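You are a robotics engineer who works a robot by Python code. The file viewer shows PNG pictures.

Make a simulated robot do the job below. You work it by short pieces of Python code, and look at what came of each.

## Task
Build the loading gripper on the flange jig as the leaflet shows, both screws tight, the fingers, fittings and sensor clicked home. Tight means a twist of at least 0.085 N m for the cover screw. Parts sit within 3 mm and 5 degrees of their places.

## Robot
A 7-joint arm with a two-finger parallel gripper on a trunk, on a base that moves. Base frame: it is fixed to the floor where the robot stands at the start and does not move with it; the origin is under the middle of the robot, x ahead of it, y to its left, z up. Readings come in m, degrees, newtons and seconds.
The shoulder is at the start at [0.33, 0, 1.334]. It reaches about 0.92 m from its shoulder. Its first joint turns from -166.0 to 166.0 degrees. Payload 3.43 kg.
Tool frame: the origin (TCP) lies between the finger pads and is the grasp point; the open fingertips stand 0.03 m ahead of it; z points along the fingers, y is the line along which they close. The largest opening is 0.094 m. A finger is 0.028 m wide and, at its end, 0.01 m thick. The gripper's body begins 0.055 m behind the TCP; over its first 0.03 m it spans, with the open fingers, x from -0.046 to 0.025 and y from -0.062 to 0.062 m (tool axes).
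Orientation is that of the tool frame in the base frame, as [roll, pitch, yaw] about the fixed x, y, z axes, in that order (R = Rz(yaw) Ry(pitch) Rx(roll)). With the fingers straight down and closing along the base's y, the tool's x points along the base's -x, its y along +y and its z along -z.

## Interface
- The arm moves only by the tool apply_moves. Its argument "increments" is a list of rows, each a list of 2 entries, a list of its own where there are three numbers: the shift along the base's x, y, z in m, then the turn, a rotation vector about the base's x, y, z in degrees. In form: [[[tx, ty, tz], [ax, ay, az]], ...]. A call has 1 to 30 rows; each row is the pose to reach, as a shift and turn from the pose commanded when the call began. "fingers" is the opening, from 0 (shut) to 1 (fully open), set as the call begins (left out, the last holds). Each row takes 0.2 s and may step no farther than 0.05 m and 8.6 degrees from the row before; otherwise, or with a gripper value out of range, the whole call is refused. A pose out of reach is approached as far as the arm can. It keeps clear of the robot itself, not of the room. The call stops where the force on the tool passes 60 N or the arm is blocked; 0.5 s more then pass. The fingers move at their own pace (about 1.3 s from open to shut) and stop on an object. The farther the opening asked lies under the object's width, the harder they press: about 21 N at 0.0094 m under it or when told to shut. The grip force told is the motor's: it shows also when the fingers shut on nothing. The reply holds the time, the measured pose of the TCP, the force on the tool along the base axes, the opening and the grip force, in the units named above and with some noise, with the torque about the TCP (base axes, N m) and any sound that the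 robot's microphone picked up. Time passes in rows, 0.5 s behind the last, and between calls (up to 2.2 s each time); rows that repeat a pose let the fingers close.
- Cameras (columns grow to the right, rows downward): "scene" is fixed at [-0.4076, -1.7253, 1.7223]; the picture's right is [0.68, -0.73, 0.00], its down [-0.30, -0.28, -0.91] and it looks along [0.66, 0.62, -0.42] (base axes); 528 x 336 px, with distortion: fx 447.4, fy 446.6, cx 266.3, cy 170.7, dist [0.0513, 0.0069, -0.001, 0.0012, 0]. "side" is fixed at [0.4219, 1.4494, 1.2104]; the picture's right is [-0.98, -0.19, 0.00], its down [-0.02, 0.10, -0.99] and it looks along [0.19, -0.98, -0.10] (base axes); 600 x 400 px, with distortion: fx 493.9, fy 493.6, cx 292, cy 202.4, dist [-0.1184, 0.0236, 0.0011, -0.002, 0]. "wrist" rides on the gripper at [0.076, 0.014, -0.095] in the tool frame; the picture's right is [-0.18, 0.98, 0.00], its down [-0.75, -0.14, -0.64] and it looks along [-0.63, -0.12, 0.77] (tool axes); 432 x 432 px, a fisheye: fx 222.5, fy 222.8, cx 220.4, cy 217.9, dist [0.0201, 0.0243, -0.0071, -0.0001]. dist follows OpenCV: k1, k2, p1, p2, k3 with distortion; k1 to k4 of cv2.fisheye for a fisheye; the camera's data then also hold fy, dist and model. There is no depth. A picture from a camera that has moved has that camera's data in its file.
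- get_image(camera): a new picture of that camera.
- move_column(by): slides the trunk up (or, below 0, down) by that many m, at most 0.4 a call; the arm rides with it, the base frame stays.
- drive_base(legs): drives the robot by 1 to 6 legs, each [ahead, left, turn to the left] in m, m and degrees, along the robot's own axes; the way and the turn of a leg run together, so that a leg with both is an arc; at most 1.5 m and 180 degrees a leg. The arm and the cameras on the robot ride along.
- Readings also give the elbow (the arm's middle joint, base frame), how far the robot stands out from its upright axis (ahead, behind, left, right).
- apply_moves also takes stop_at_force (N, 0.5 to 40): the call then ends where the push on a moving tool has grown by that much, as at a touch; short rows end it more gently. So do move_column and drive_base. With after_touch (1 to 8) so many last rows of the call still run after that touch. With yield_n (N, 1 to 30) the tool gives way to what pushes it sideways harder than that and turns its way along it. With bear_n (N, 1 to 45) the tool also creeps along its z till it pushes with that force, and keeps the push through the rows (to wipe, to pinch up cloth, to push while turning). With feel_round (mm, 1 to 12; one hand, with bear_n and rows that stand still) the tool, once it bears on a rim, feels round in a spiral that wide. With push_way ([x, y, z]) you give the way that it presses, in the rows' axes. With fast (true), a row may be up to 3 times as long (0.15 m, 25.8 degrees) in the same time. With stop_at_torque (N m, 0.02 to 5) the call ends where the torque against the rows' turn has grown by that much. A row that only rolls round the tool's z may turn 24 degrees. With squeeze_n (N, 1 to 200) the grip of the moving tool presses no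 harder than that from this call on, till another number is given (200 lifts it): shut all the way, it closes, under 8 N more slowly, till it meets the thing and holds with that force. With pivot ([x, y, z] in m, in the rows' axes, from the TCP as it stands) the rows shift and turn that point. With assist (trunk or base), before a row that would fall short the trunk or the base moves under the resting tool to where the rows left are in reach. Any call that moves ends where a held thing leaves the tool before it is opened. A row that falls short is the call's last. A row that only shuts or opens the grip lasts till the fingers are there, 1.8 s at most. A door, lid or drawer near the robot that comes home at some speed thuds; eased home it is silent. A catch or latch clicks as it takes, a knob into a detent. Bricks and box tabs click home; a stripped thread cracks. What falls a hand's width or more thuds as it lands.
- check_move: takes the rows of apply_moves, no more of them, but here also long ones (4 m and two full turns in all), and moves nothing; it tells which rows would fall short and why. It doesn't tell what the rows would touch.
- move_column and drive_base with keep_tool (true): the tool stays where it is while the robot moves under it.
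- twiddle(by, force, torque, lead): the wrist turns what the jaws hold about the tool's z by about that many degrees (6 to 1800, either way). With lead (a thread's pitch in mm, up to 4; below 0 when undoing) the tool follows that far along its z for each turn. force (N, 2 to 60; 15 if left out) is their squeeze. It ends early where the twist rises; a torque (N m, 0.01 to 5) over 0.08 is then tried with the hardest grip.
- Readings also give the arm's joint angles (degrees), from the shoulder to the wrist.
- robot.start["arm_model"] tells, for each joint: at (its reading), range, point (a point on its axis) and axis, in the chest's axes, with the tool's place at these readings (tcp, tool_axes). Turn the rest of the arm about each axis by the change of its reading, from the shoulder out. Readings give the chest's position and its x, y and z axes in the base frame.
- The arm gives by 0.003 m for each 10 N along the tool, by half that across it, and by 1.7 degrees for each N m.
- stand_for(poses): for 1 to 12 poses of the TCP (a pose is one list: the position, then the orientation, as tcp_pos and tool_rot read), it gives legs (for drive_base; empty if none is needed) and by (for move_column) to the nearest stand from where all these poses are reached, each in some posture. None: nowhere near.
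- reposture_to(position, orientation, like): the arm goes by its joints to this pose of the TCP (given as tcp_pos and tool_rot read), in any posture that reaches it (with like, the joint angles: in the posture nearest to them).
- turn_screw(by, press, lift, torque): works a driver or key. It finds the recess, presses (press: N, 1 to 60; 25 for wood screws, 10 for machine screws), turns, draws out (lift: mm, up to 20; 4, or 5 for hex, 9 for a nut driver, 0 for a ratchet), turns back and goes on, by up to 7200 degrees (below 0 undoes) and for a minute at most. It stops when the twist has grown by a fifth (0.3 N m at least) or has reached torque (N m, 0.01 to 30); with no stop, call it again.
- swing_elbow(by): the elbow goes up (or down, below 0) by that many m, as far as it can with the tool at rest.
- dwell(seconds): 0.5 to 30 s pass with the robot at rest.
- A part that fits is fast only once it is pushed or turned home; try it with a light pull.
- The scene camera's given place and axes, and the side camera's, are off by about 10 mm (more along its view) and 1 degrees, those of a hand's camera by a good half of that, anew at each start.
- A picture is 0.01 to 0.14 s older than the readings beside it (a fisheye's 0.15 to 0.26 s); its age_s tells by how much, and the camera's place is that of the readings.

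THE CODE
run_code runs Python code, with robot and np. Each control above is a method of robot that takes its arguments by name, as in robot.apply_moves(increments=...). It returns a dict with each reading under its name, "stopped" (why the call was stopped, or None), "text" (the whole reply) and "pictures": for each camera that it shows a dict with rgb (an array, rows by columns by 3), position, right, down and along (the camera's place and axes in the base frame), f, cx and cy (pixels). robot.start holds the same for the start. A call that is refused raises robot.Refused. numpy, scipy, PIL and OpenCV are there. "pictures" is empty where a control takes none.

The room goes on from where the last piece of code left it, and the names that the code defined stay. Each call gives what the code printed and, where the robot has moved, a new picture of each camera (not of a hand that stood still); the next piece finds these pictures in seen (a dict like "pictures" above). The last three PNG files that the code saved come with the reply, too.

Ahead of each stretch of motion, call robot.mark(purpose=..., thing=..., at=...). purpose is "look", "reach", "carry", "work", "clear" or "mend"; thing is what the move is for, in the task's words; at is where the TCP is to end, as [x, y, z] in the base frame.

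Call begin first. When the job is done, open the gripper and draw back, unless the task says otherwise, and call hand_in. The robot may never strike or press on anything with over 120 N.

Request:
begin()

```text
The code runs in /workdir/runs/start0.
time_s: 0.0
tcp_pos: [0.7399, 0.0233, 1.1345]
tool_rot: [-180.0, 0.1, -180.0]
force: [-0.5, -1.3, 0.0]
ft_torque: [-0.01, -0.03, -0.01]
finger_gap: 0.0941
grip_force: 0.1
joint angles: [-57.4, 77.2, 78.4, 110.2, -81.7, -105.1, -50.5]
elbow: [0.5543, 0.2846, 1.2604]
trunk travel left (down, up): [-0.529, 0.081]
robot x, y, heading: [0.0031, 0.0006, -0.0]
stands out: [0.841, 0.45, 0.367, 0.29]
chest position: [0.332, 0.0001, 1.3336]
chest axes: [[1.0, 0.0, -0.0002], [0.0, 1.0, -0.0001], [0.0002, 0.0001, 1.0]]
at 0 s; pictures: scene, wrist, side
```

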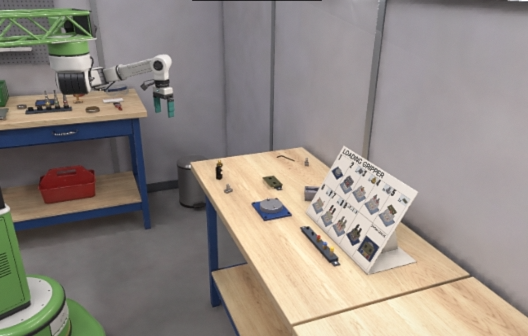

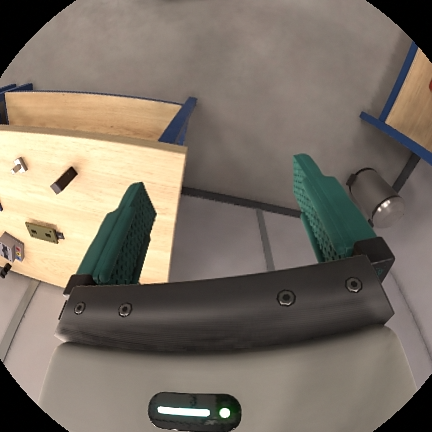

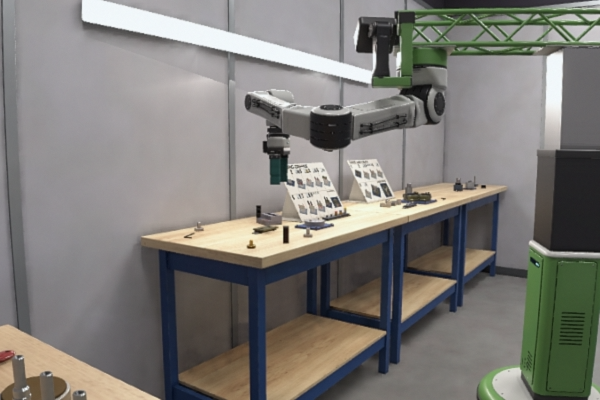

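```python
import cv2, json
from PIL import Image
S=robot.start
print(S.keys())
for k,v in S.items():
    if k!='pictures': print(k,v)
for c,p in S['pictures'].items():
    print(c,{k:v for k,v in p.items() if k!='rgb'})
def crop(p,box,s,name):
    a=p['rgb'] if isinstance(p,dict) else p
    x0,y0,x1,y1=box
    im=Image.fromarray(a[y0:y1,x0:x1]).resize(((x1-x0)*s,(y1-y0)*s),Image.BICUBIC)
    im.save(name)
crop(S['pictures']['scene'],(190,130,430,290),5,'a.png')
crop(S['pictures']['side'],(130,140,520,280),3,'b.png')
print([m for m in dir(robot) if not m.startswith('_')])
```

```text
dict_keys(['stopped', 'text', 'time_s', 'tcp_pos', 'tool_rot', 'force', 'ft_torque', 'finger_gap', 'grip_force', 'joint angles', 'elbow', 'trunk travel left (down, up)', 'robot x, y, heading', 'stands out', 'chest position', 'chest axes', 'pictures', 'arm_model'])
stopped None
text time_s: 0.0
tcp_pos: [0.7399, 0.0233, 1.1345]
tool_rot: [-180.0, 0.1, -180.0]
force: [-0.5, -1.3, 0.0]
ft_torque: [-0.01, -0.03, -0.01]
finger_gap: 0.0941
grip_force: 0.1
joint angles: [-57.4, 77.2, 78.4, 110.2, -81.7, -105.1, -50.5]
elbow: [0.5543, 0.2846, 1.2604]
trunk travel left (down, up): [-0.529, 0.081]
robot x, y, heading: [0.0031, 0.0006, -0.0]
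stands out: [0.841, 0.45, 0.367, 0.29]
chest position: [0.332, 0.0001, 1.3336]
chest axes: [[1.0, 0.0, -0.0002], [0.0, 1.0, -0.0001], [0.0002, 0.0001, 1.0]]
time_s 0.0
tcp_pos [0.7399, 0.0233, 1.1345]
tool_rot [-180.0, 0.1, -180.0]
force [-0.5, -1.3, 0.0]
ft_torque [-0.01, -0.03, -0.01]
finger_gap 0.0941
grip_force 0.1
joint angles [-57.4, 77.2, 78.4, 110.2, -81.7, -105.1, -50.5]
elbow [0.5543, 0.2846, 1.2604]
trunk travel left (down, up) [-0.529, 0.081]
robot x, y, heading [0.0031, 0.0006, -0.0]
stands out [0.841, 0.45, 0.367, 0.29]
chest position [0.332, 0.0001, 1.3336]
chest axes [[1.0, 0.0, -0.0002], [0.0, 1.0, -0.0001], [0.0002, 0.0001, 1.0]]
arm_model {'at': [-57.38, 77.21, 78.36, 110.23, -81.69, -105.15, -50.45], 'range': [[-164.0, 164.0], [-66.0, 124.0], [-147.0, 147.0], [2.0, 147.0], [-164.0, 164.0], [-115.0, 115.0], [-172.0, 172.0]], 'point': [[-0.0003, -0.0001, 0.1003], [-0.0003, -0.0001, 0.0003], [0.0582, 0.0913, -0.0243], [0.2266, 0.2862, -0.0744], [0.3209, 0.2304, -0.0521], [0.4086, 0.0228, 0.0063], [0.4086, 0.0228, -0.0637]], 'axis': [[0.0002, 0.0001, -1.0], [0.8423, -0.539, 0.0001], [0.5257, 0.8214, -0.2212], [0.0533, -0.2913, -0.9551], [0.6148, -0.7441, 0.2613], [-0.7709, -0.6369, -0.0001], [0.0, 0.0001, -1.0]], 'slides': [False, False, False, False, False, False, False], 'tcp': [0.4086, 0.0228, -0.1987], 'tool_axes': [[-1.0, -0.0003, 0.0], [-0.0003, 1.0, 0.0001], [0.0, 0.0001, -1.0]]}
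scene {'position': array([-0.4076, -1.7253,  1.7223]), 'right': array([ 0.6835, -0.73  ,  0.    ]), 'down': array([-0.3044, -0.285 , -0.9089]), 'along': array([ 0.6635,  0.6212, -0.417 ]), 'f': 447.4, 'cx': 266.3, 'cy': 170.7, 'fy': 446.6, 'dist': array([ 0.0513,  0.0069, -0.001 ,  0.0012,  0.    ]), 'model': 'radial', 'age_s': 0.039}
wrist {'position': array([0.6616, 0.0366, 1.2294]), 'right': array([1.852e-01, 9.827e-01, 3.000e-04]), 'down': array([ 0.754 , -0.1423,  0.6412]), 'along': array([ 0.6302, -0.1186, -0.7673]), 'f': 222.5, 'cx': 220.4, 'cy': 217.9, 'fy': 222.8, 'dist': array([ 0.0201,  0.0243, -0.0071, -0.0001]), 'model': 'fisheye', 'age_s': 0.172}
side {'position': array([0.4219, 1.4494, 1.2104]), 'right': array([-0.9811, -0.1935,  0.    ]), 'down': array([-0.0199,  0.101 , -0.9947]), 'along': array([ 0.1925, -0.9759, -0.1029]), 'f': 493.9, 'cx': 292.0, 'cy': 202.4, 'fy': 493.6, 'dist': array([-0.1184,  0.0236,  0.0011, -0.002 ,  0.    ]), 'model': 'radial', 'age_s': 0.037}
['Refused', 'start']
at 0 s; pictures: a.png, b.png
```

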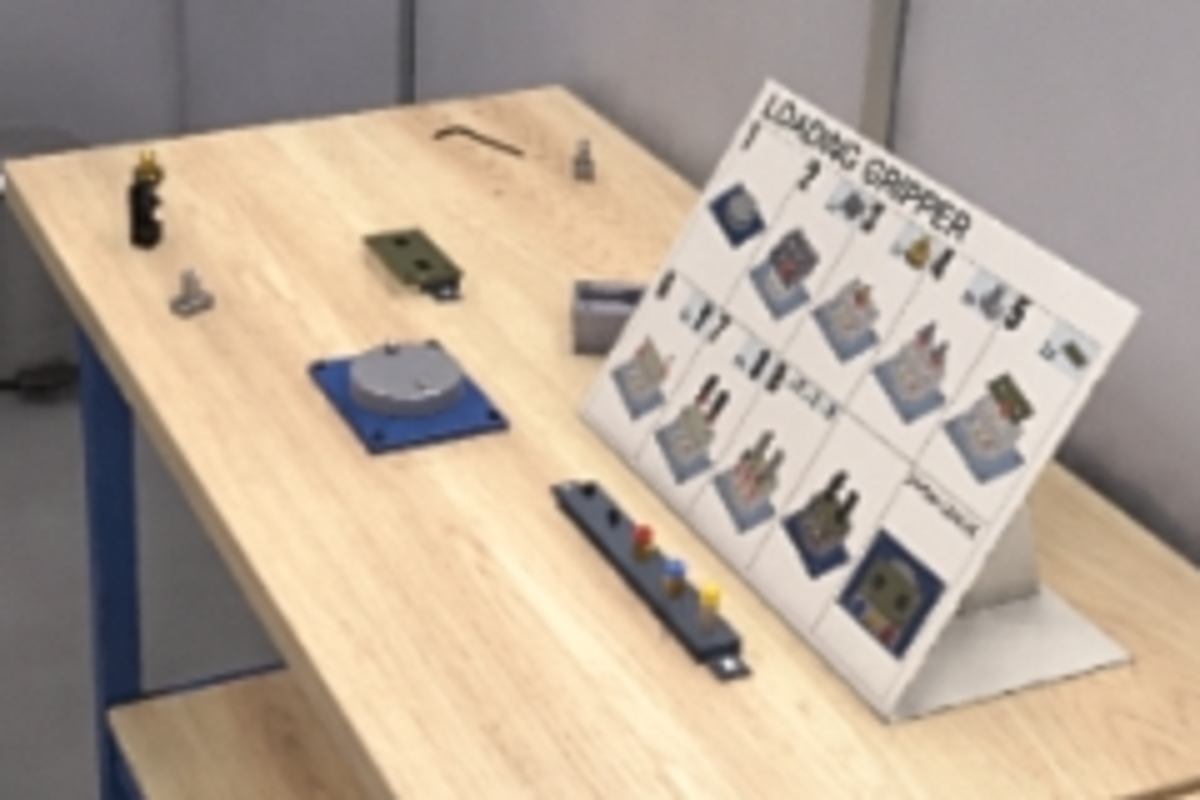

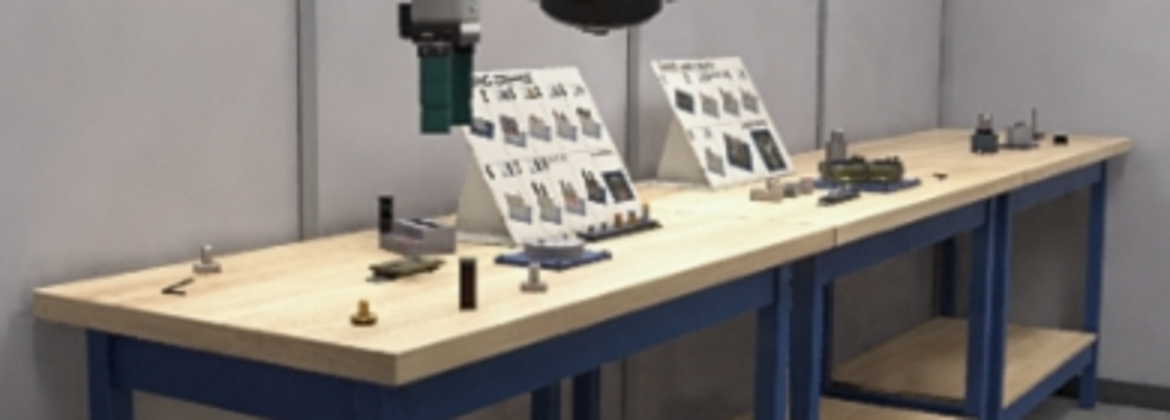

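```python
from scipy.spatial.transform import Rotation as Rot
np.set_printoptions(precision=4,suppress=True,linewidth=150)
def Kof(p): return np.array([[p['f'],0,p['cx']],[0,p.get('fy',p['f']),p['cy']],[0,0,1.]])
def Rof(p):
    R=np.array([p['right'],p['down'],p['along']],float).T
    u,s,vt=np.linalg.svd(R); return u@vt
def ray(p,uv):
    uv=np.array(uv,float).reshape(-1,1,2)
    if p['model']=='fisheye': n=cv2.fisheye.undistortPoints(uv,Kof(p),np.array(p['dist'],float))
    else: n=cv2.undistortPoints(uv,Kof(p),np.array(p['dist'],float))
    n=n.reshape(-1,2); d=np.c_[n,np.ones(len(n))]@Rof(p).T
    d/=np.linalg.norm(d,axis=1)[:,None]
    return d[0] if len(d)==1 else d
def proj(p,X):
    X=np.array(X,float).reshape(-1,3); c=(X-p['position'])@Rof(p)
    if p['model']=='fisheye':
        r=np.hypot(c[:,0],c[:,1]); th=np.arctan2(r,c[:,2]); k=p['dist']
        td=th*(1+k[0]*th**2+k[1]*th**4+k[2]*th**6+k[3]*th**8)
        s=td/np.maximum(r,1e-12)
        uv=np.c_[p['f']*c[:,0]*s+p['cx'],p['fy']*c[:,1]*s+p['cy']]
    else:
        uv=cv2.projectPoints(c,np.zeros(3),np.zeros(3),Kof(p),np.array(p['dist'],float))[0].reshape(-1,2)
    return uv[0] if len(uv)==1 else uv
def onz(p,uv,z):
    d=ray(p,uv).reshape(-1,3); t=(z-p['position'][2])/d[:,2]
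    X=p['position']+d*t[:,None]
    return X[0] if len(X)==1 else X
def tri(obs):
    A=np.zeros((3,3));b=np.zeros(3)
    for p,uv in obs:
        d=ray(p,uv);M=np.eye(3)-np.outer(d,d);A+=M;b+=M@p['position']
    X=np.linalg.solve(A,b)
    return X,[np.round(proj(p,X)-uv,1) for p,uv in obs]
P0=S['pictures'];sc,sd,w0=P0['scene'],P0['side'],P0['wrist']
a=lambda x,y:(190+x/5-.4,130+y/5-.4)
b=lambda x,y:(130+x/3-.33,140+y/3-.33)
print('corner near',tri([(sc,a(3,162)),(sd,b(397,353)),(w0,(187,147))]))
print('corner far',tri([(sc,a(560,85)),(sd,b(34,290))]))
print('jaw1',tri([(sc,a(191,300)),(sd,b(534,286))]))
print('jaw2',tri([(sc,a(584,175)),(sd,b(207,268))]))
print('finger',tri([(sc,a(145,243)),(sd,b(468,308))]))
print('jig',tri([(sc,a(405,368)),(sd,b(554,243))]))
print('leaf top L',tri([(sc,a(768,78)),(sd,b(440,72))]))
print('leaf top R',tri([(sc,a(1140,310)),(sd,b(577,67))]))
print('leaf bot L',tri([(sc,a(580,412)),(sd,b(516,244))]))
print('seam',tri([(sc,(293,325)),(sd,b(835,228))]))
crop(w0,(0,100,200,300),5,'a.png')
```

```text
corner near (array([ 0.81  , -0.0612,  0.8532]), [array([-1.6, -2.5]), array([2.5, 5.7]), array([-4.1,  7.8])])
corner far (array([ 1.3755, -0.3246,  0.8541]), [array([ 1.1, -4.2]), array([2.5, 5.3])])
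jaw1 (array([ 0.7243, -0.4513,  0.87  ]), [array([ 1.6, -3.1]), array([2.3, 3. ])])
jaw2 (array([ 1.1978, -0.5006,  0.8605]), [array([ 1.5, -5. ]), array([2.8, 5.4])])
finger (array([ 0.7857, -0.3223,  0.8611]), [array([ 1.5, -3.2]), array([2.5, 3.4])])
jig (array([ 0.7332, -0.69  ,  0.8924]), [array([ 1.8, -3.8]), array([2.2, 3. ])])
leaf top L (array([ 0.9447, -0.8616,  1.1297]), [array([ 1.5, -6.3]), array([1.9, 4.6])])
leaf top R (array([ 0.7741, -1.2409,  1.1315]), [array([ 2.4, -7.7]), array([1.9, 3.9])])
leaf bot L (array([ 0.809 , -0.8057,  0.87  ]), [array([ 2.1, -4.6]), array([2.4, 3.4])])
seam (array([ 0.3085, -1.161 ,  0.8704]), [array([ 2.9, -3.9]), array([1.9, 1.5])])
at 0 s; pictures: a.png
```

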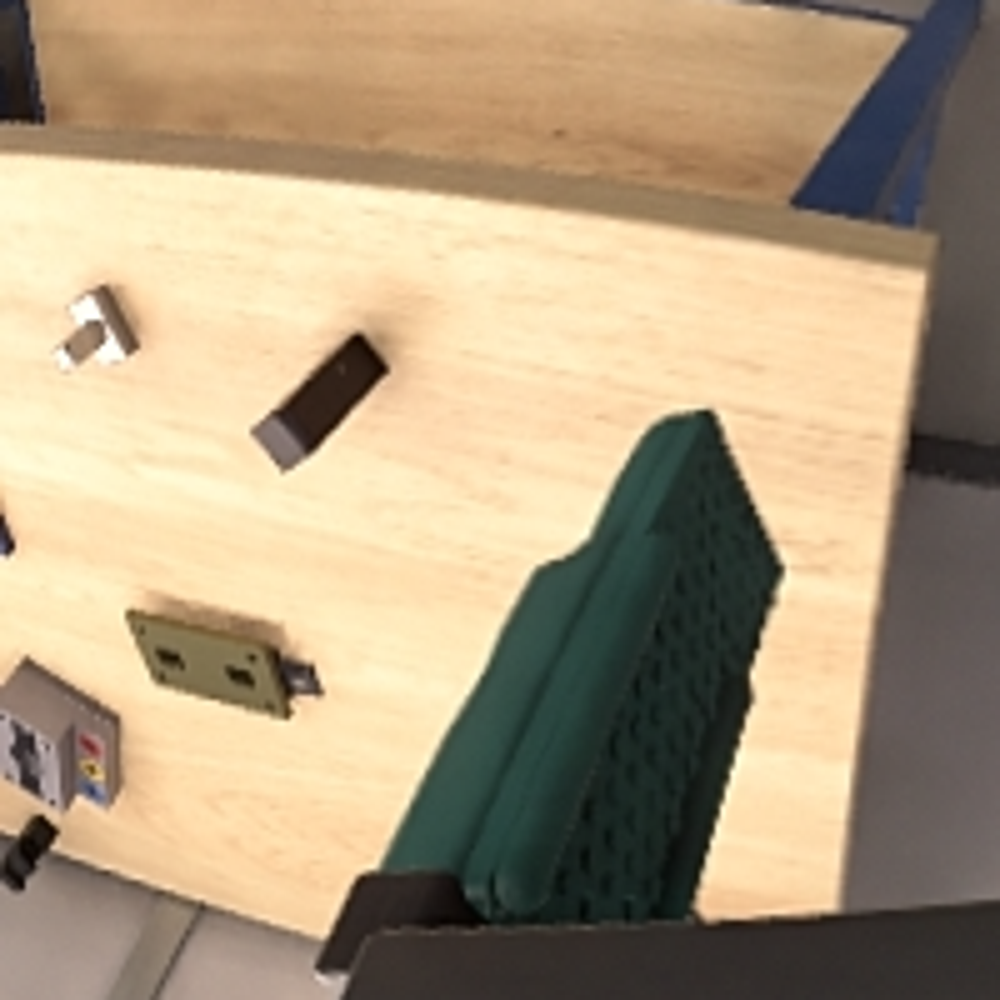

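```python
AM=S['arm_model']
def fk(q,chest=np.zeros(3),Rc=np.eye(3),allp=False):
    R=np.eye(3);t=np.zeros(3);pts=[];axs=[]
    for i in range(7):
        p=np.array(AM['point'][i]);ax=np.array(AM['axis'][i]);ax=ax/np.linalg.norm(ax)
        pts.append(R@p+t);axs.append(R@ax)
        Ri=Rot.from_rotvec(ax*np.radians(q[i]-AM['at'][i])).as_matrix()
        t=t+R@(p-Ri@p);R=R@Ri
    pos=chest+Rc@(R@np.array(AM['tcp'])+t);Rt=Rc@R@np.array(AM['tool_axes']).T
    if allp: return pos,Rt,[chest+Rc@p for p in pts],[Rc@a for a in axs]
    return pos,Rt
print(fk(S['joint angles'],np.array(S['chest position'])))
H=np.radians(-24.5);U=np.array([np.cos(H),np.sin(H),0]);V=np.array([-np.sin(H),np.cos(H),0])
w=lambda x,y:(x/5-.4,100+y/5-.4)
items={'piston':[(sc,a(147,178)),(sd,b(364,320))],'finger1':[(sc,a(145,243)),(sd,b(468,308))],'jaw1':[(sc,a(191,305)),(sd,b(534,289))],
'jaw2':[(sc,a(584,178)),(sd,b(207,271))],'key':[(sc,a(480,138)),(sd,b(178,288))],'cover':[(sc,a(412,262)),(sd,b(405,270))],
'body':[(sc,a(615,310)),(sd,b(420,235))],'jig':[(sc,a(405,368)),(sd,b(554,243))],'red':[(sc,a(643,535)),(sd,b(618,217))],'yellow':[(sc,a(710,595)),(sd,b(646,207))]}
rough={}
for k,o in items.items():
    X,e=tri(o);rough[k]=X;print(k,X,'u,v',round(X@U,3),round(X@V,3),e)
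X,e=tri([(w0,w(14,880)),(sd,b(386,197))]);print('finger2 top',X,X@U,X@V,e);rough['finger2']=X
for nm,uv in [('TL',a(768,78)),('TR',a(1140,310)),('BL',a(580,412)),('BR',a(889,722))]:
    X=onz(sc,uv,1.135 if nm[0]=='T' else 0.872);print(nm,X,X@U,X@V)
```

```text
(array([0.7407, 0.023 , 1.1346]), array([[-1.    , -0.0018, -0.0004],
       [-0.0018,  1.    , -0.0005],
       [ 0.0004, -0.0005, -1.    ]]))
piston [ 0.8869 -0.2104  0.8612] u,v 0.894 0.176 [array([ 1.5, -3.4]), array([2.8, 4.2])]
finger1 [ 0.7857 -0.3223  0.8611] u,v 0.849 0.033 [array([ 1.5, -3.2]), array([2.5, 3.4])]
jaw1 [ 0.7241 -0.4515  0.8658] u,v 0.846 -0.111 [array([ 1.7, -3.2]), array([2.4, 3.1])]
jaw2 [ 1.198  -0.5005  0.8567] u,v 1.298 0.041 [array([ 1.5, -4.9]), array([2.8, 5.3])]
key [ 1.1899 -0.3712  0.859 ] u,v 1.237 0.156 [array([ 1.2, -3.8]), array([2.3, 4.5])]
cover [ 0.9176 -0.5291  0.8684] u,v 1.054 -0.101 [array([ 1.7, -4.1]), array([2.5, 4. ])]
body [ 0.9446 -0.7341  0.8866] u,v 1.164 -0.276 [array([ 2. , -5.2]), array([2.6, 4.3])]
jig [ 0.7332 -0.69    0.8924] u,v 0.953 -0.324 [array([ 1.8, -3.8]), array([2.2, 3. ])]
red [ 0.6673 -0.972   0.8972] u,v 1.01 -0.608 [array([ 2.4, -4.9]), array([2.3, 2.9])]
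yellow [ 0.6286 -1.0542  0.9059] u,v 1.009 -0.699 [array([ 2.5, -5. ]), array([2.2, 2.7])]
finger2 top [ 1.0282 -0.8344  0.9466] 1.2816616785805077 -0.33292650477840885 [array([1. , 2.7]), array([1.8, 1.2])]
TL [ 0.8756 -0.9016  1.135 ] 1.1706195415047627 -0.4573193935986241
TR [ 0.716  -1.2614  1.135 ] 1.1746263528118688 -0.8509490166194938
BL [ 0.7725 -0.8244  0.872 ] 1.0448409850868583 -0.42979416392652
BR [ 0.6067 -1.1935  0.872 ] 1.0469971758851837 -0.8344341172473968
at 0 s; pictures: none, as the robot has not moved
```

```python
from scipy.optimize import least_squares
RG=np.array(AM['range'])
def Rz(d): return Rot.from_euler('z',d,degrees=True).as_matrix()
def Rv(v): return Rot.from_rotvec(np.radians(v)).as_matrix()
RD=np.diag([-1.,1,-1])
def down(yaw,tilt=0,side=0):
    # yaw: heading of the -x tool axis; tilt>0 leans fingers toward that heading
    return Rz(yaw)@Rv([0,-tilt,0])@Rv([side,0,0])@RD
def ik(pos,R,chest,Rc,q0,iters=80,center=0.0):
    q=np.array(q0,float)
    for it in range(iters):
        p,Rt,pts,axs=fk(q,chest,Rc,True)
        e=np.r_[pos-p,0.3*Rot.from_matrix(R@Rt.T).as_rotvec()]
        J=np.array([np.r_[np.cross(a_,p-o),0.3*a_] for o,a_ in zip(pts,axs)]).T
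        Ji=J.T@np.linalg.inv(J@J.T+1e-4*np.eye(6))
        dq=np.degrees(Ji@e)
        if center and it<iters-10:
            g=-((q-RG.mean(1))/(np.diff(RG,axis=1)[:,0]/2))**5*center
            dq+=(np.eye(7)-Ji@J)@g
        m=np.abs(dq).max()
        if m>10: dq*=10/m
        q=np.clip(q+dq,RG[:,0],RG[:,1])
        if not center and np.linalg.norm(e)<2e-4: break
    return q,np.linalg.norm(e),pts[3]
def uvz(u,v,z): return u*U+v*V+np.array([0,0,z])
q0=S['joint angles']
for su,sv,sz in [(0.68,-0.22,1.25),(0.72,-0.22,1.30),(0.66,-0.15,1.25)]:
    ch=uvz(su,sv,sz);print('stand',su,sv,sz)
    for k,X in rough.items():
        Y=X.copy();Y[2]=0.89
        q,e,el=ik(Y,down(-24.5),ch,Rz(-24.5),q0,center=10)
        print('  ',k,np.round(q),round(e,4),np.round([el@U,el@V,el[2]],2))
poses=[]
for k in ['piston','jaw1','jaw2','jig','yellow','finger2','body']:
    X=rough[k].copy();X[2]=0.89
    poses.append(list(X)+list(Rot.from_matrix(down(-24.5)).as_euler('xyz',degrees=True)))
print(robot.stand_for(poses=poses))
```

```text
stand 0.68 -0.22 1.25
   piston [-113.   78.  102.   96.  -76.  -80.   14.] 0.0 [0.57 0.13 1.16]
   finger1 [-117.   83.  113.  124.  -71.  -76.  -11.] 0.0 [0.54 0.12 1.19]
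   jaw1 [-99.  82. 120. 141. -61. -78. -47.] 0.0 [0.65 0.15 1.18]
   jaw2 [-40.  73.  72.  25. -67. -82.  16.] 0.0 [ 0.98 -0.02  1.15]
   key [-51.  73.  72.  24. -67. -82.  27.] 0.0 [0.94 0.03 1.16]
   cover [-74.  77. 104. 108. -73. -81. -37.] 0.0 [0.81 0.12 1.16]
   body [-41.  75.  98.  88. -75. -82. -49.] 0.0 [ 0.97 -0.01  1.15]
   jig [-43.  78. 111. 126. -68. -81. -87.] 0.0 [0.97 0.   1.16]
   red [  4.  74.  96.  83. -75. -83. -89.] 0.0 [ 1.03 -0.28  1.15]
   yellow [ 19.  73.  89.  64. -75. -83. -84.] 0.0 [ 1.   -0.37  1.14]
   finger2 [-21.  73.  86.  54. -74. -83. -33.] 0.0 [ 1.03 -0.13  1.14]
stand 0.72 -0.22 1.3
   piston [-119.   73.  106.   96.  -71.  -77.   18.] 0.0 [0.58 0.11 1.18]
   finger1 [-123.   80.  120.  123.  -64.  -71.   -7.] 0.0 [0.55 0.1  1.22]
   jaw1 [-107.   78.  131.  141.  -50.  -76.  -43.] 0.0 [0.64 0.13 1.2 ]
   jaw2 [-49.  68.  79.  39. -68. -80.  10.] 0.0 [0.98 0.02 1.17]
   key [-59.  68.  78.  37. -68. -79.  23.] 0.0 [0.93 0.06 1.17]
   cover [-80.  71. 109. 111. -65. -80. -37.] 0.0 [0.82 0.12 1.17]
   body [-45.  69. 101.  93. -68. -81. -52.] 0.0 [ 0.99 -0.    1.16]
   jig [-45.  70. 117. 128. -58. -82. -90.] 0.0 [ 0.99 -0.    1.16]
   red [  5.  68.  97.  85. -68. -82. -93.] 0.0 [ 1.06 -0.29  1.16]
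   yellow [ 20.  67.  89.  66. -69. -82. -88.] 0.0 [ 1.03 -0.37  1.16]
   finger2 [-25.  68.  89.  62. -70. -81. -38.] 0.0 [ 1.05 -0.11  1.16]
stand 0.66 -0.15 1.25
   piston [-109.   79.  105.  106.  -75.  -79.    0.] 0.0 [0.57 0.2  1.17]
   finger1 [-107.   82.  115.  131.  -67.  -77.  -28.] 0.0 [0.58 0.21 1.18]
   jaw1 [-80.  80. 120. 143. -60. -81. -68.] 0.0 [0.76 0.2  1.17]
   jaw2 [-35.  73.  74.  29. -68. -82.   8.] 0.0 [0.97 0.03 1.15]
   key [-51.  73.  79.  36. -71. -83.  15.] 0.0 [0.92 0.1  1.15]
   cover [-63.  77. 104. 107. -73. -81. -47.] 0.0 [0.85 0.15 1.16]
   body [-30.  75.  96.  81. -76. -82. -52.] 0.0 [ 0.99 -0.    1.15]
   jig [-30.  77. 107. 118. -70. -82. -91.] 0.0 [ 0.99 -0.    1.16]
   red [ 16.  73.  90.  65. -75. -83. -82.] 0.0 [ 0.99 -0.28  1.14]
   yellow [ 34.  73.  79.  38. -70. -83. -71.] 0.0 [ 0.93 -0.38  1.15]
   finger2 [ -7.  73.  80.  39. -71. -83. -31.] 0.0 [ 1.02 -0.14  1.15]
{'stopped': None, 'text': 'legs: [[0.3, -0.525, 0.0]]\nby: 0.0', 'legs': [[0.3, -0.525, 0.0]], 'by': 0.0, 'pictures': {}}
at 0 s; pictures: scene, wrist, side
```

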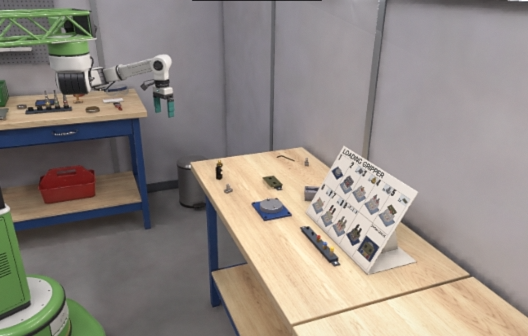

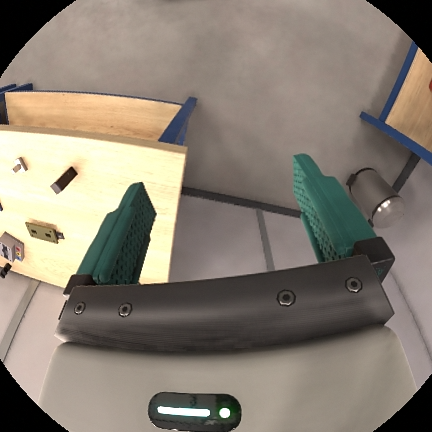

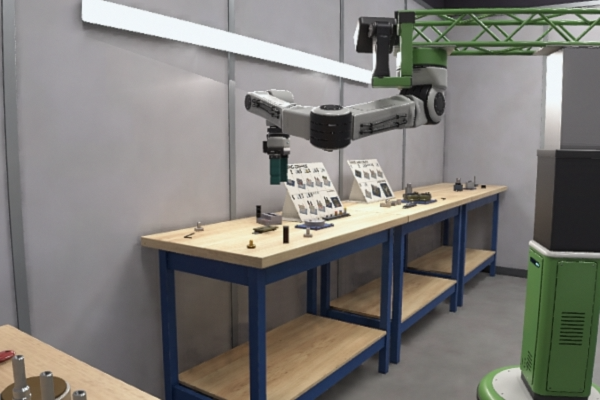

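```python
def draw(p,lines,s=2,box=None,name='a.png',pts=None):
    img=p['rgb']; 
    if box is None: box=(0,0,img.shape[1],img.shape[0])
    x0,y0,x1,y1=box
    im=cv2.resize(img[y0:y1,x0:x1],None,fx=s,fy=s,interpolation=cv2.INTER_CUBIC).copy()
    cols=[(255,0,0),(0,255,255),(255,0,255),(0,255,0),(255,255,0),(0,0,255)]
    for i,L in enumerate(lines):
        uv=(proj(p,L).reshape(-1,2)-[x0,y0]+.5)*s-.5
        cv2.polylines(im,[np.round(uv*16).astype(np.int32)],False,cols[i%6],1,cv2.LINE_AA,4)
    if pts is not None:
        for i,X in enumerate(pts):
            uv=(proj(p,X)-[x0,y0]+.5)*s-.5
            cv2.drawMarker(im,tuple(np.round(uv).astype(int).tolist()),cols[i%6],cv2.MARKER_CROSS,10,1)
    if name: Image.fromarray(im).save(name)
    return im
def circ(c,r,R=np.eye(3),n=48):
    t=np.linspace(0,2*np.pi,n+1);return np.array(c)+np.c_[r*np.cos(t),r*np.sin(t),0*t]@R.T
draw(sc,[circ([0,0,z],0.29) for z in (0.05,0.2,0.35)],3,(0,180,240,336),'a.png')
draw(sd,[circ([0,0,z],0.29) for z in (0.05,0.2,0.35)],3,(400,250,600,400),'b.png')
```

```text
at 0 s; pictures: a.png, b.png
```

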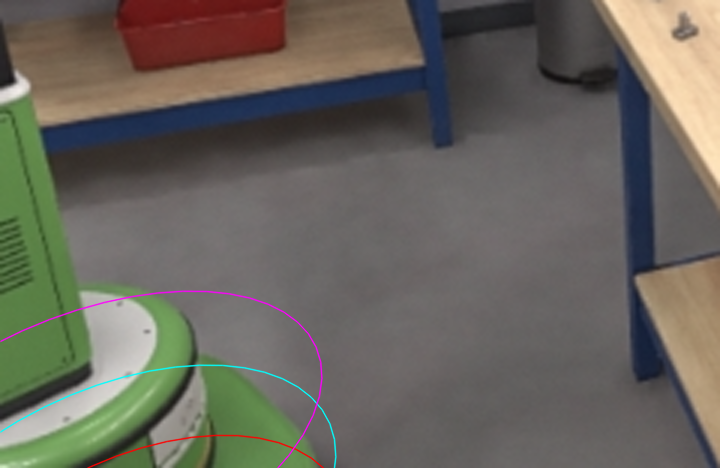

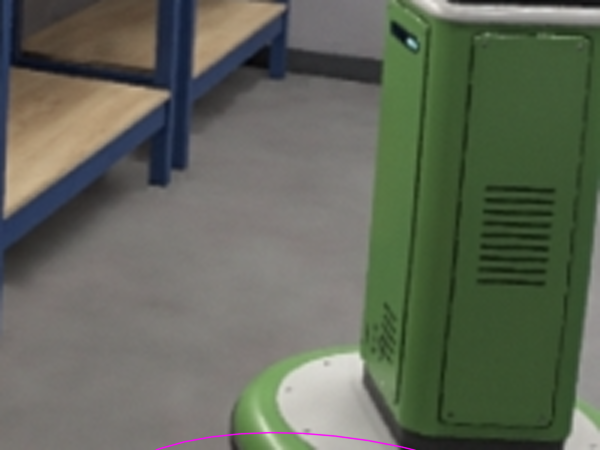

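```python
LOG=[]   # wrist pictures with readings
last=S
def keep(r,tag=''):
    global last
    last=r
    if r.get('pictures') and 'wrist' in r['pictures']:
        LOG.append(dict(tag=tag,p=r['pictures']['wrist'],pos=np.array(r['tcp_pos']),rot=np.array(r['tool_rot'])))
    return r
keep(S,'start')
robot.mark(purpose='reach',thing='bench with the flange jig',at=[0.93,-0.62,1.1345])
r=robot.drive_base(legs=[[0.322,-0.27,-24.5]]);keep(r);print(r['text'])
g=robot.get_image(camera='wrist');print(g.keys());print(g['text'])
```

```text
time_s: 3.4
tcp_pos: [0.9429, -0.6108, 1.1353]
tool_rot: [-179.9, 0.0, 155.9]
force: [-0.7, 0.6, -0.5]
ft_torque: [0.02, -0.02, 0.0]
finger_gap: 0.0941
grip_force: 0.0
joint angles: [-57.4, 77.2, 78.4, 110.2, -81.7, -105.2, -50.4]
elbow: [0.886, -0.2928, 1.2575]
trunk travel left (down, up): [-0.529, 0.081]
robot x, y, heading: [0.2591, -0.3286, -24.1]
stands out: [0.841, 0.45, 0.367, 0.333]
chest position: [0.5611, -0.4629, 1.3341]
chest axes: [[0.912, -0.4103, 0.0], [0.4103, 0.912, -0.0001], [0.0001, 0.0001, 1.0]]
dict_keys(['stopped', 'text', 'taken', 'pictures'])
taken
at 3 s; pictures: scene, wrist, side
```

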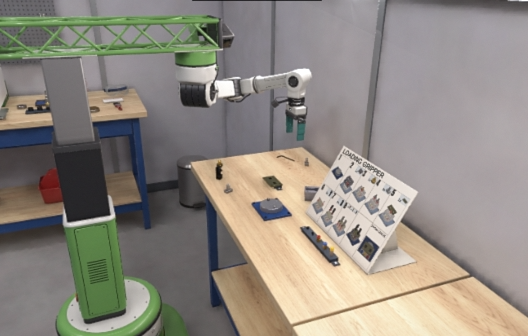

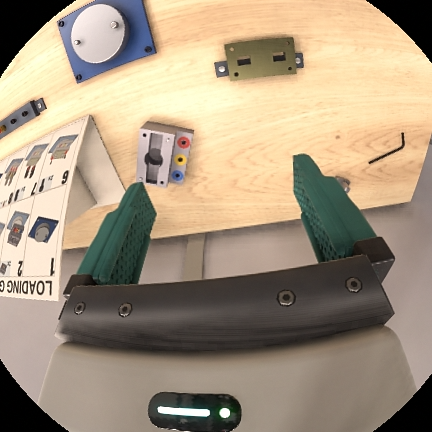

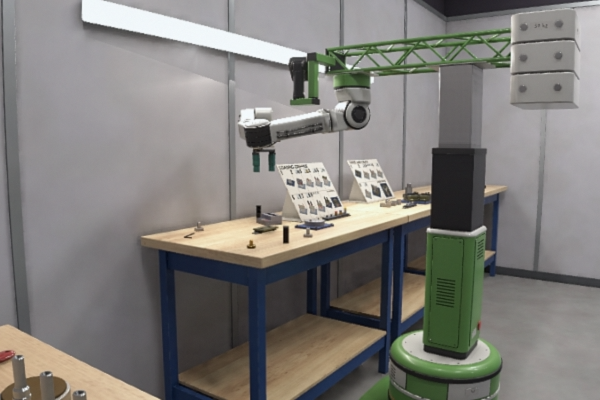

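```python
import pickle
def snap(tag,n=6,cam='wrist'):
    ps=[robot.get_image(camera=cam)['pictures'][cam] for _ in range(n)]
    p=dict(ps[-1]);p['rgb']=np.clip(np.mean([q['rgb'].astype(float) for q in ps],0)+.5,0,255).astype(np.uint8)
    if cam=='wrist':
        for k in ('position','right','down','along'): p[k]=np.mean([q[k] for q in ps],0)
        p['tcp']=np.array(last['tcp_pos']);p['rot']=np.array(last['tool_rot']);p['gap']=last['finger_gap'];p['q']=last['joint angles']
        p['spread']=np.std([q['position'] for q in ps],0)
    PIC[tag]=p
    return p
PIC={'w0':w0}
w0['tcp']=np.array(S['tcp_pos']);w0['rot']=np.array(S['tool_rot'])
p=snap('w1');print({k:v for k,v in p.items() if k!='rgb'})
crop(p,(0,0,216,216),5,'a.png');crop(p,(200,20,432,220),5,'b.png')
```

```text
{'position': array([ 0.8777, -0.5642,  1.2286]), 'right': array([ 0.5705,  0.8213, -0.0002]), 'down': array([ 0.6307, -0.438 ,  0.6406]), 'along': array([ 0.526 , -0.3656, -0.7679]), 'f': 222.5, 'cx': 220.4, 'cy': 217.9, 'fy': 222.8, 'dist': array([ 0.0201,  0.0243, -0.0071, -0.0001]), 'model': 'fisheye', 'age_s': 0.178, 'tcp': array([ 0.9429, -0.6108,  1.1353]), 'rot': array([-179.9,    0. ,  155.9]), 'gap': 0.0941, 'q': [-57.4, 77.2, 78.4, 110.2, -81.7, -105.2, -50.4], 'spread': array([0., 0., 0.])}
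at 3 s; pictures: a.png, b.png
```

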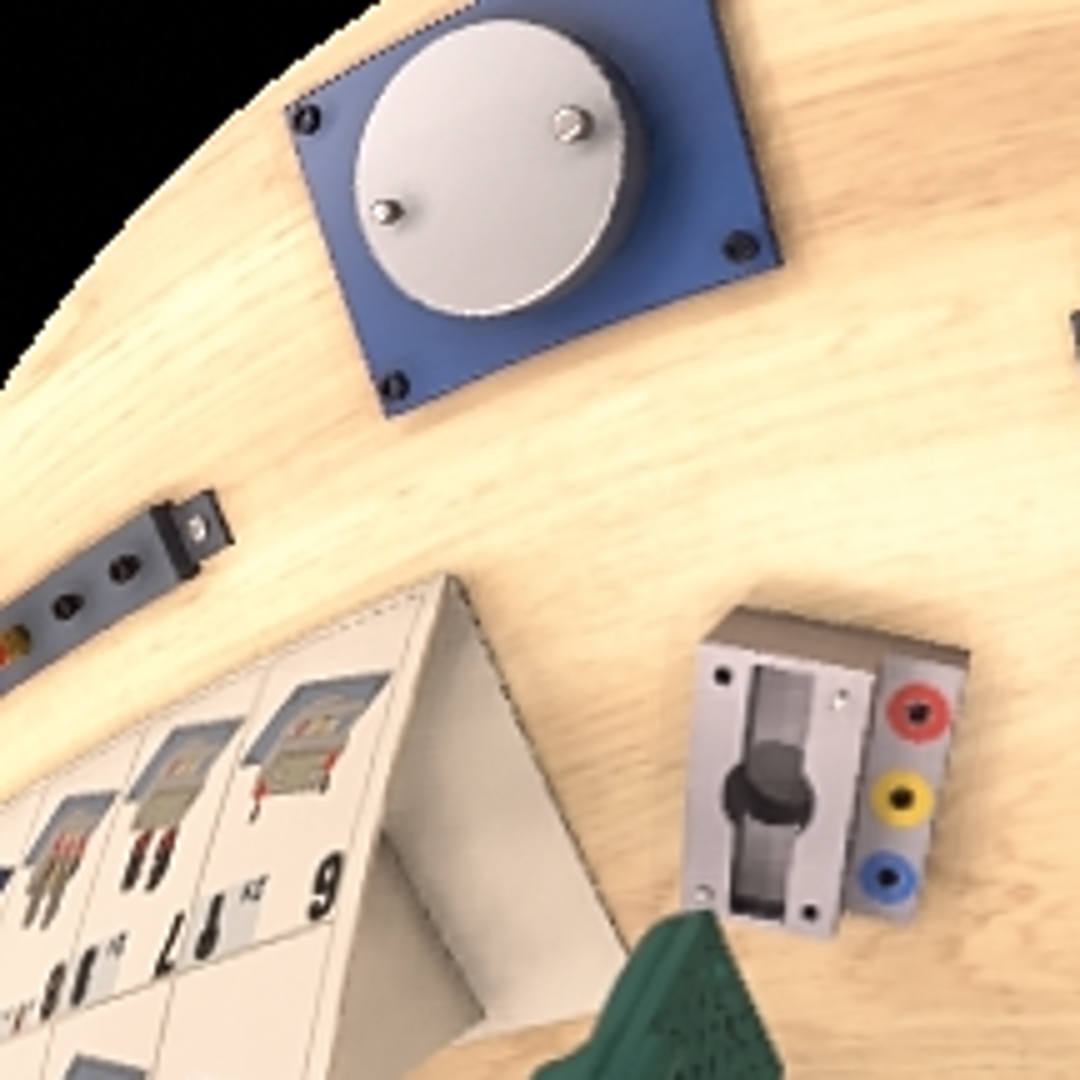

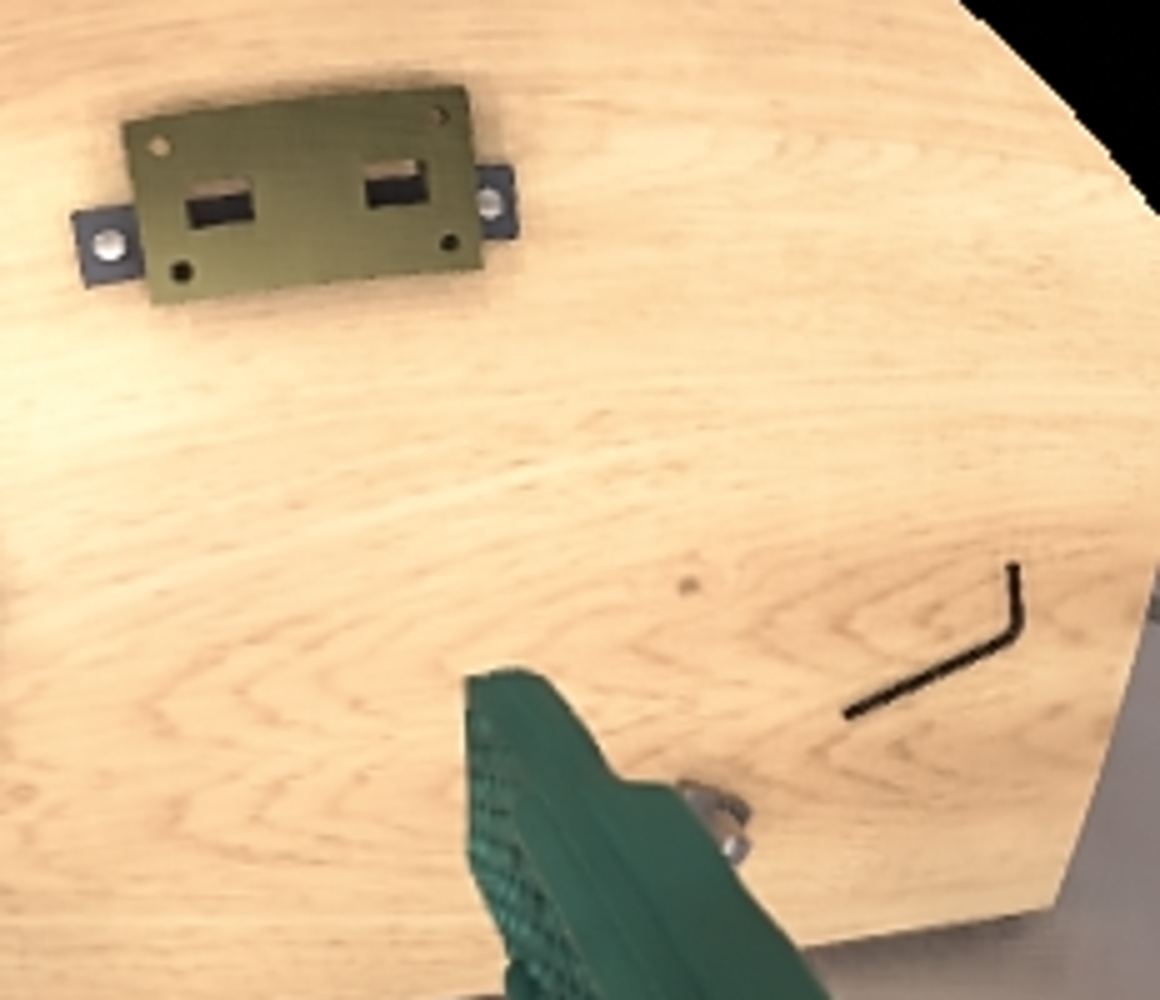

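```python
from scipy.spatial.transform import Slerp
def Rread(r): return Rot.from_euler('xyz',r['tool_rot'],degrees=True).as_matrix()
CMD=[np.array(last['tcp_pos']),Rread(last)]
def path(wps,start=None,vmax=0.045,wmax=7.5,blend=0.03,hold=0):
    """rows through waypoints [(pos,R)], rounded corners, eased ends"""
    p0,R0=start or CMD
    Ps=[np.array(p0)]+[np.array(w_[0],float) for w_ in wps];Rs=[R0]+[w_[1] for w_ in wps]
    rv=[np.zeros(3)]
    segs=[]
    for i in range(len(wps)):
        d=np.linalg.norm(Ps[i+1]-Ps[i]);an=np.degrees(Rot.from_matrix(Rs[i+1]@Rs[i].T).magnitude())
        vm=wps[i][2] if len(wps[i])>2 else vmax
        segs.append(max(d/vm,an/wmax,1e-3))
    T=np.r_[0,np.cumsum(segs)]
    sl=Slerp(T,Rot.from_matrix(Rs))
    n=int(np.ceil(T[-1]+ (1.5 if blend else 0)))
    n=max(n,1)
    wdt=1.5 if blend else 0
    sc_=T[-1]/max(n-wdt,1e-6)
    out=[]
    for k in range(1,n+1):
        ts=np.clip((k-np.linspace(0,wdt,15))*sc_,0,T[-1])
        pp=np.array([np.interp(ts,T,[P[j] for P in Ps]).mean() for j in range(3)])
        RR=sl(ts).mean().as_matrix()
        out.append((pp,RR))
    out[-1]=(Ps[-1],Rs[-1])
    out+= [out[-1]]*hold
    return out
def rows_of(poses):
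    return [[[float(x) for x in (pp-CMD[0])],[float(x) for x in np.degrees(Rot.from_matrix(RR@CMD[1].T).as_rotvec())]] for pp,RR in poses]
def brief(r):
    print('t',r['time_s'],'pos',r['tcp_pos'],'rot',r['tool_rot'],'F',r['force'],'T',r['ft_torque'],'gap',r['finger_gap'],'grip',r['grip_force'],'stopped',r['stopped'])
    known=('time_s','tcp_pos','tool_rot','force:','ft_torque','finger_gap','grip_force','elbow','trunk travel','robot x','stands out','chest')
    for l in r['text'].split('\n'):
        if not l.startswith(known): print('   ',l)
HIST=[]
def go(wps,vmax=0.045,wmax=7.5,blend=1,hold=0,quiet=False,**kw):
    poses=path(wps,vmax=vmax,wmax=wmax,blend=blend,hold=hold)
    while poses:
        part,poses=poses[:30],poses[30:]
        r=robot.apply_moves(increments=rows_of(part),**kw);keep(r)
        free=(r['stopped'] is None and not any(k in kw for k in ('bear_n','yield_n')))
        if free: CMD[0],CMD[1]=part[-1][0].copy(),part[-1][1].copy()
        else: CMD[0],CMD[1]=np.array(r['tcp_pos']),Rread(r)
        HIST.append((CMD[0].copy(),CMD[1].copy(),{k:v for k,v in r.items() if k!='pictures'}))
        if not quiet: brief(r); print('    cmd',CMD[0],'err mm',np.round((np.array(r['tcp_pos'])-CMD[0])*1000,1))
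        if r['stopped']: break
    return r
def chk(wps,**kw):
    print(robot.check_move(increments=rows_of([(np.array(w_[0]),w_[1]) for w_ in wps]))['text'])
w1=PIC['w1']
X=onz(w1,(89.6,114.4),0.865);print('BL',X,X@U,X@V)
X,e=tri([(w1,(57,300)),(sc,a(768,78))]);print('TL',X,X@U,X@V,e)
X,e=tri([(w1,(89.6,114.4)),(sc,a(580,412))]);print('BL',X,X@U,X@V,e)
X,e=tri([(w1,(200+1055/5,20+907/5)),(sc,a(560,85)),(sd,b(34,290))]);print('corner',X,X@U,X@V,e)
chk([(uvz(1.06,-0.54,1.09),down(-24.5,45)),(uvz(1.06,-0.72,1.09),down(-24.5,45))])
```

```text
BL [ 0.802  -0.7911  0.865 ] 1.0578398856530526 -0.3872464171208385
TL [ 0.9393 -0.865   1.115 ] 1.2134147650244023 -0.3976536593422961 [array([-0.2, -6.5]), array([ 1.1, -2. ])]
BL [ 0.8001 -0.8013  0.8508] 1.0603851068421364 -0.39734480747407686 [array([-0. ,  0.9]), array([-0.4,  0.1])]
corner [ 1.372  -0.3126  0.8558] 1.378082418722285 0.2844752908717409 [array([-3.8,  2.2]), array([-1.1, -4.9]), array([1.8, 5.4])]
every row is in reach
at 3 s; pictures: scene, wrist, side
```

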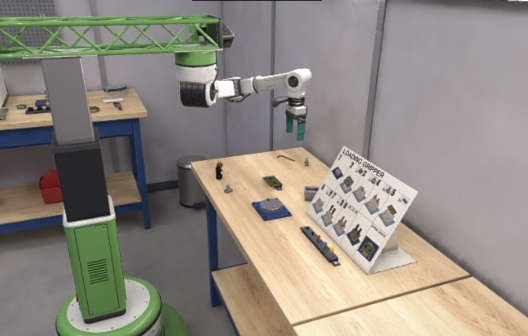

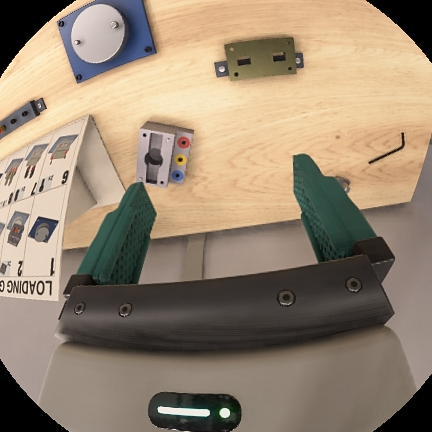

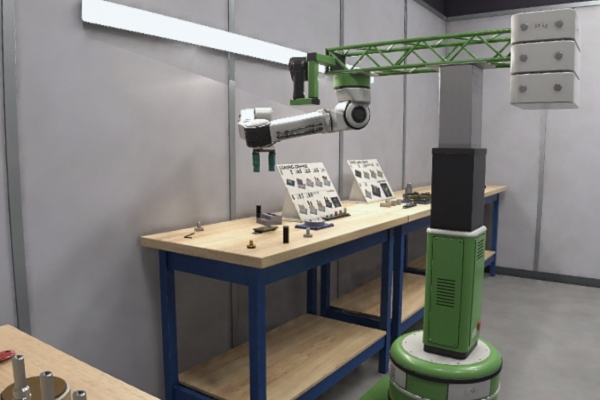

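```python
T=uvz(1.085,-0.54,1.085)
robot.mark(purpose='look',thing='leaflet',at=list(map(float,T)))
r=go([(uvz(1.075,-0.36,1.11),down(-24.5,25)),(T,down(-24.5,43))])
p=snap('l1',8)
def rect(p,O,ex,ey,W,Hh,res,interp=cv2.INTER_CUBIC):
    xs=np.arange(int(W/res))*res;ys=np.arange(int(Hh/res))*res
    X=O+xs[None,:,None]*ex+ys[:,None,None]*ey
    uv=proj(p,X.reshape(-1,3)).reshape(len(ys),len(xs),2).astype(np.float32)
    return cv2.remap(p['rgb'],uv[...,0],uv[...,1],interp)
ey=np.array(-0.5*U+[0,0,-0.866]);O=uvz(1.215,-0.39,1.125)
Image.fromarray(rect(p,O,-V,ey,0.45,0.32,0.0003)).save('a.png')
```

```text
t 5.8 pos [0.7617, -0.9396, 1.0854] rot [179.6, 42.9, 155.2] F [0.5, 1.1, -0.1] T [0.0, 0.04, -0.01] gap 0.0941 grip 0.0 stopped None
    joint angles: [1.7, 82.2, 92.1, 108.7, -40.8, -104.2, -104.6]
    joints allow a turn about the tool's z of: [270.0, -80.0]
    cmd [ 0.7634 -0.9413  1.085 ] err mm [-1.7  1.7  0.4]
at 6 s; pictures: scene, wrist, side, a.png
```

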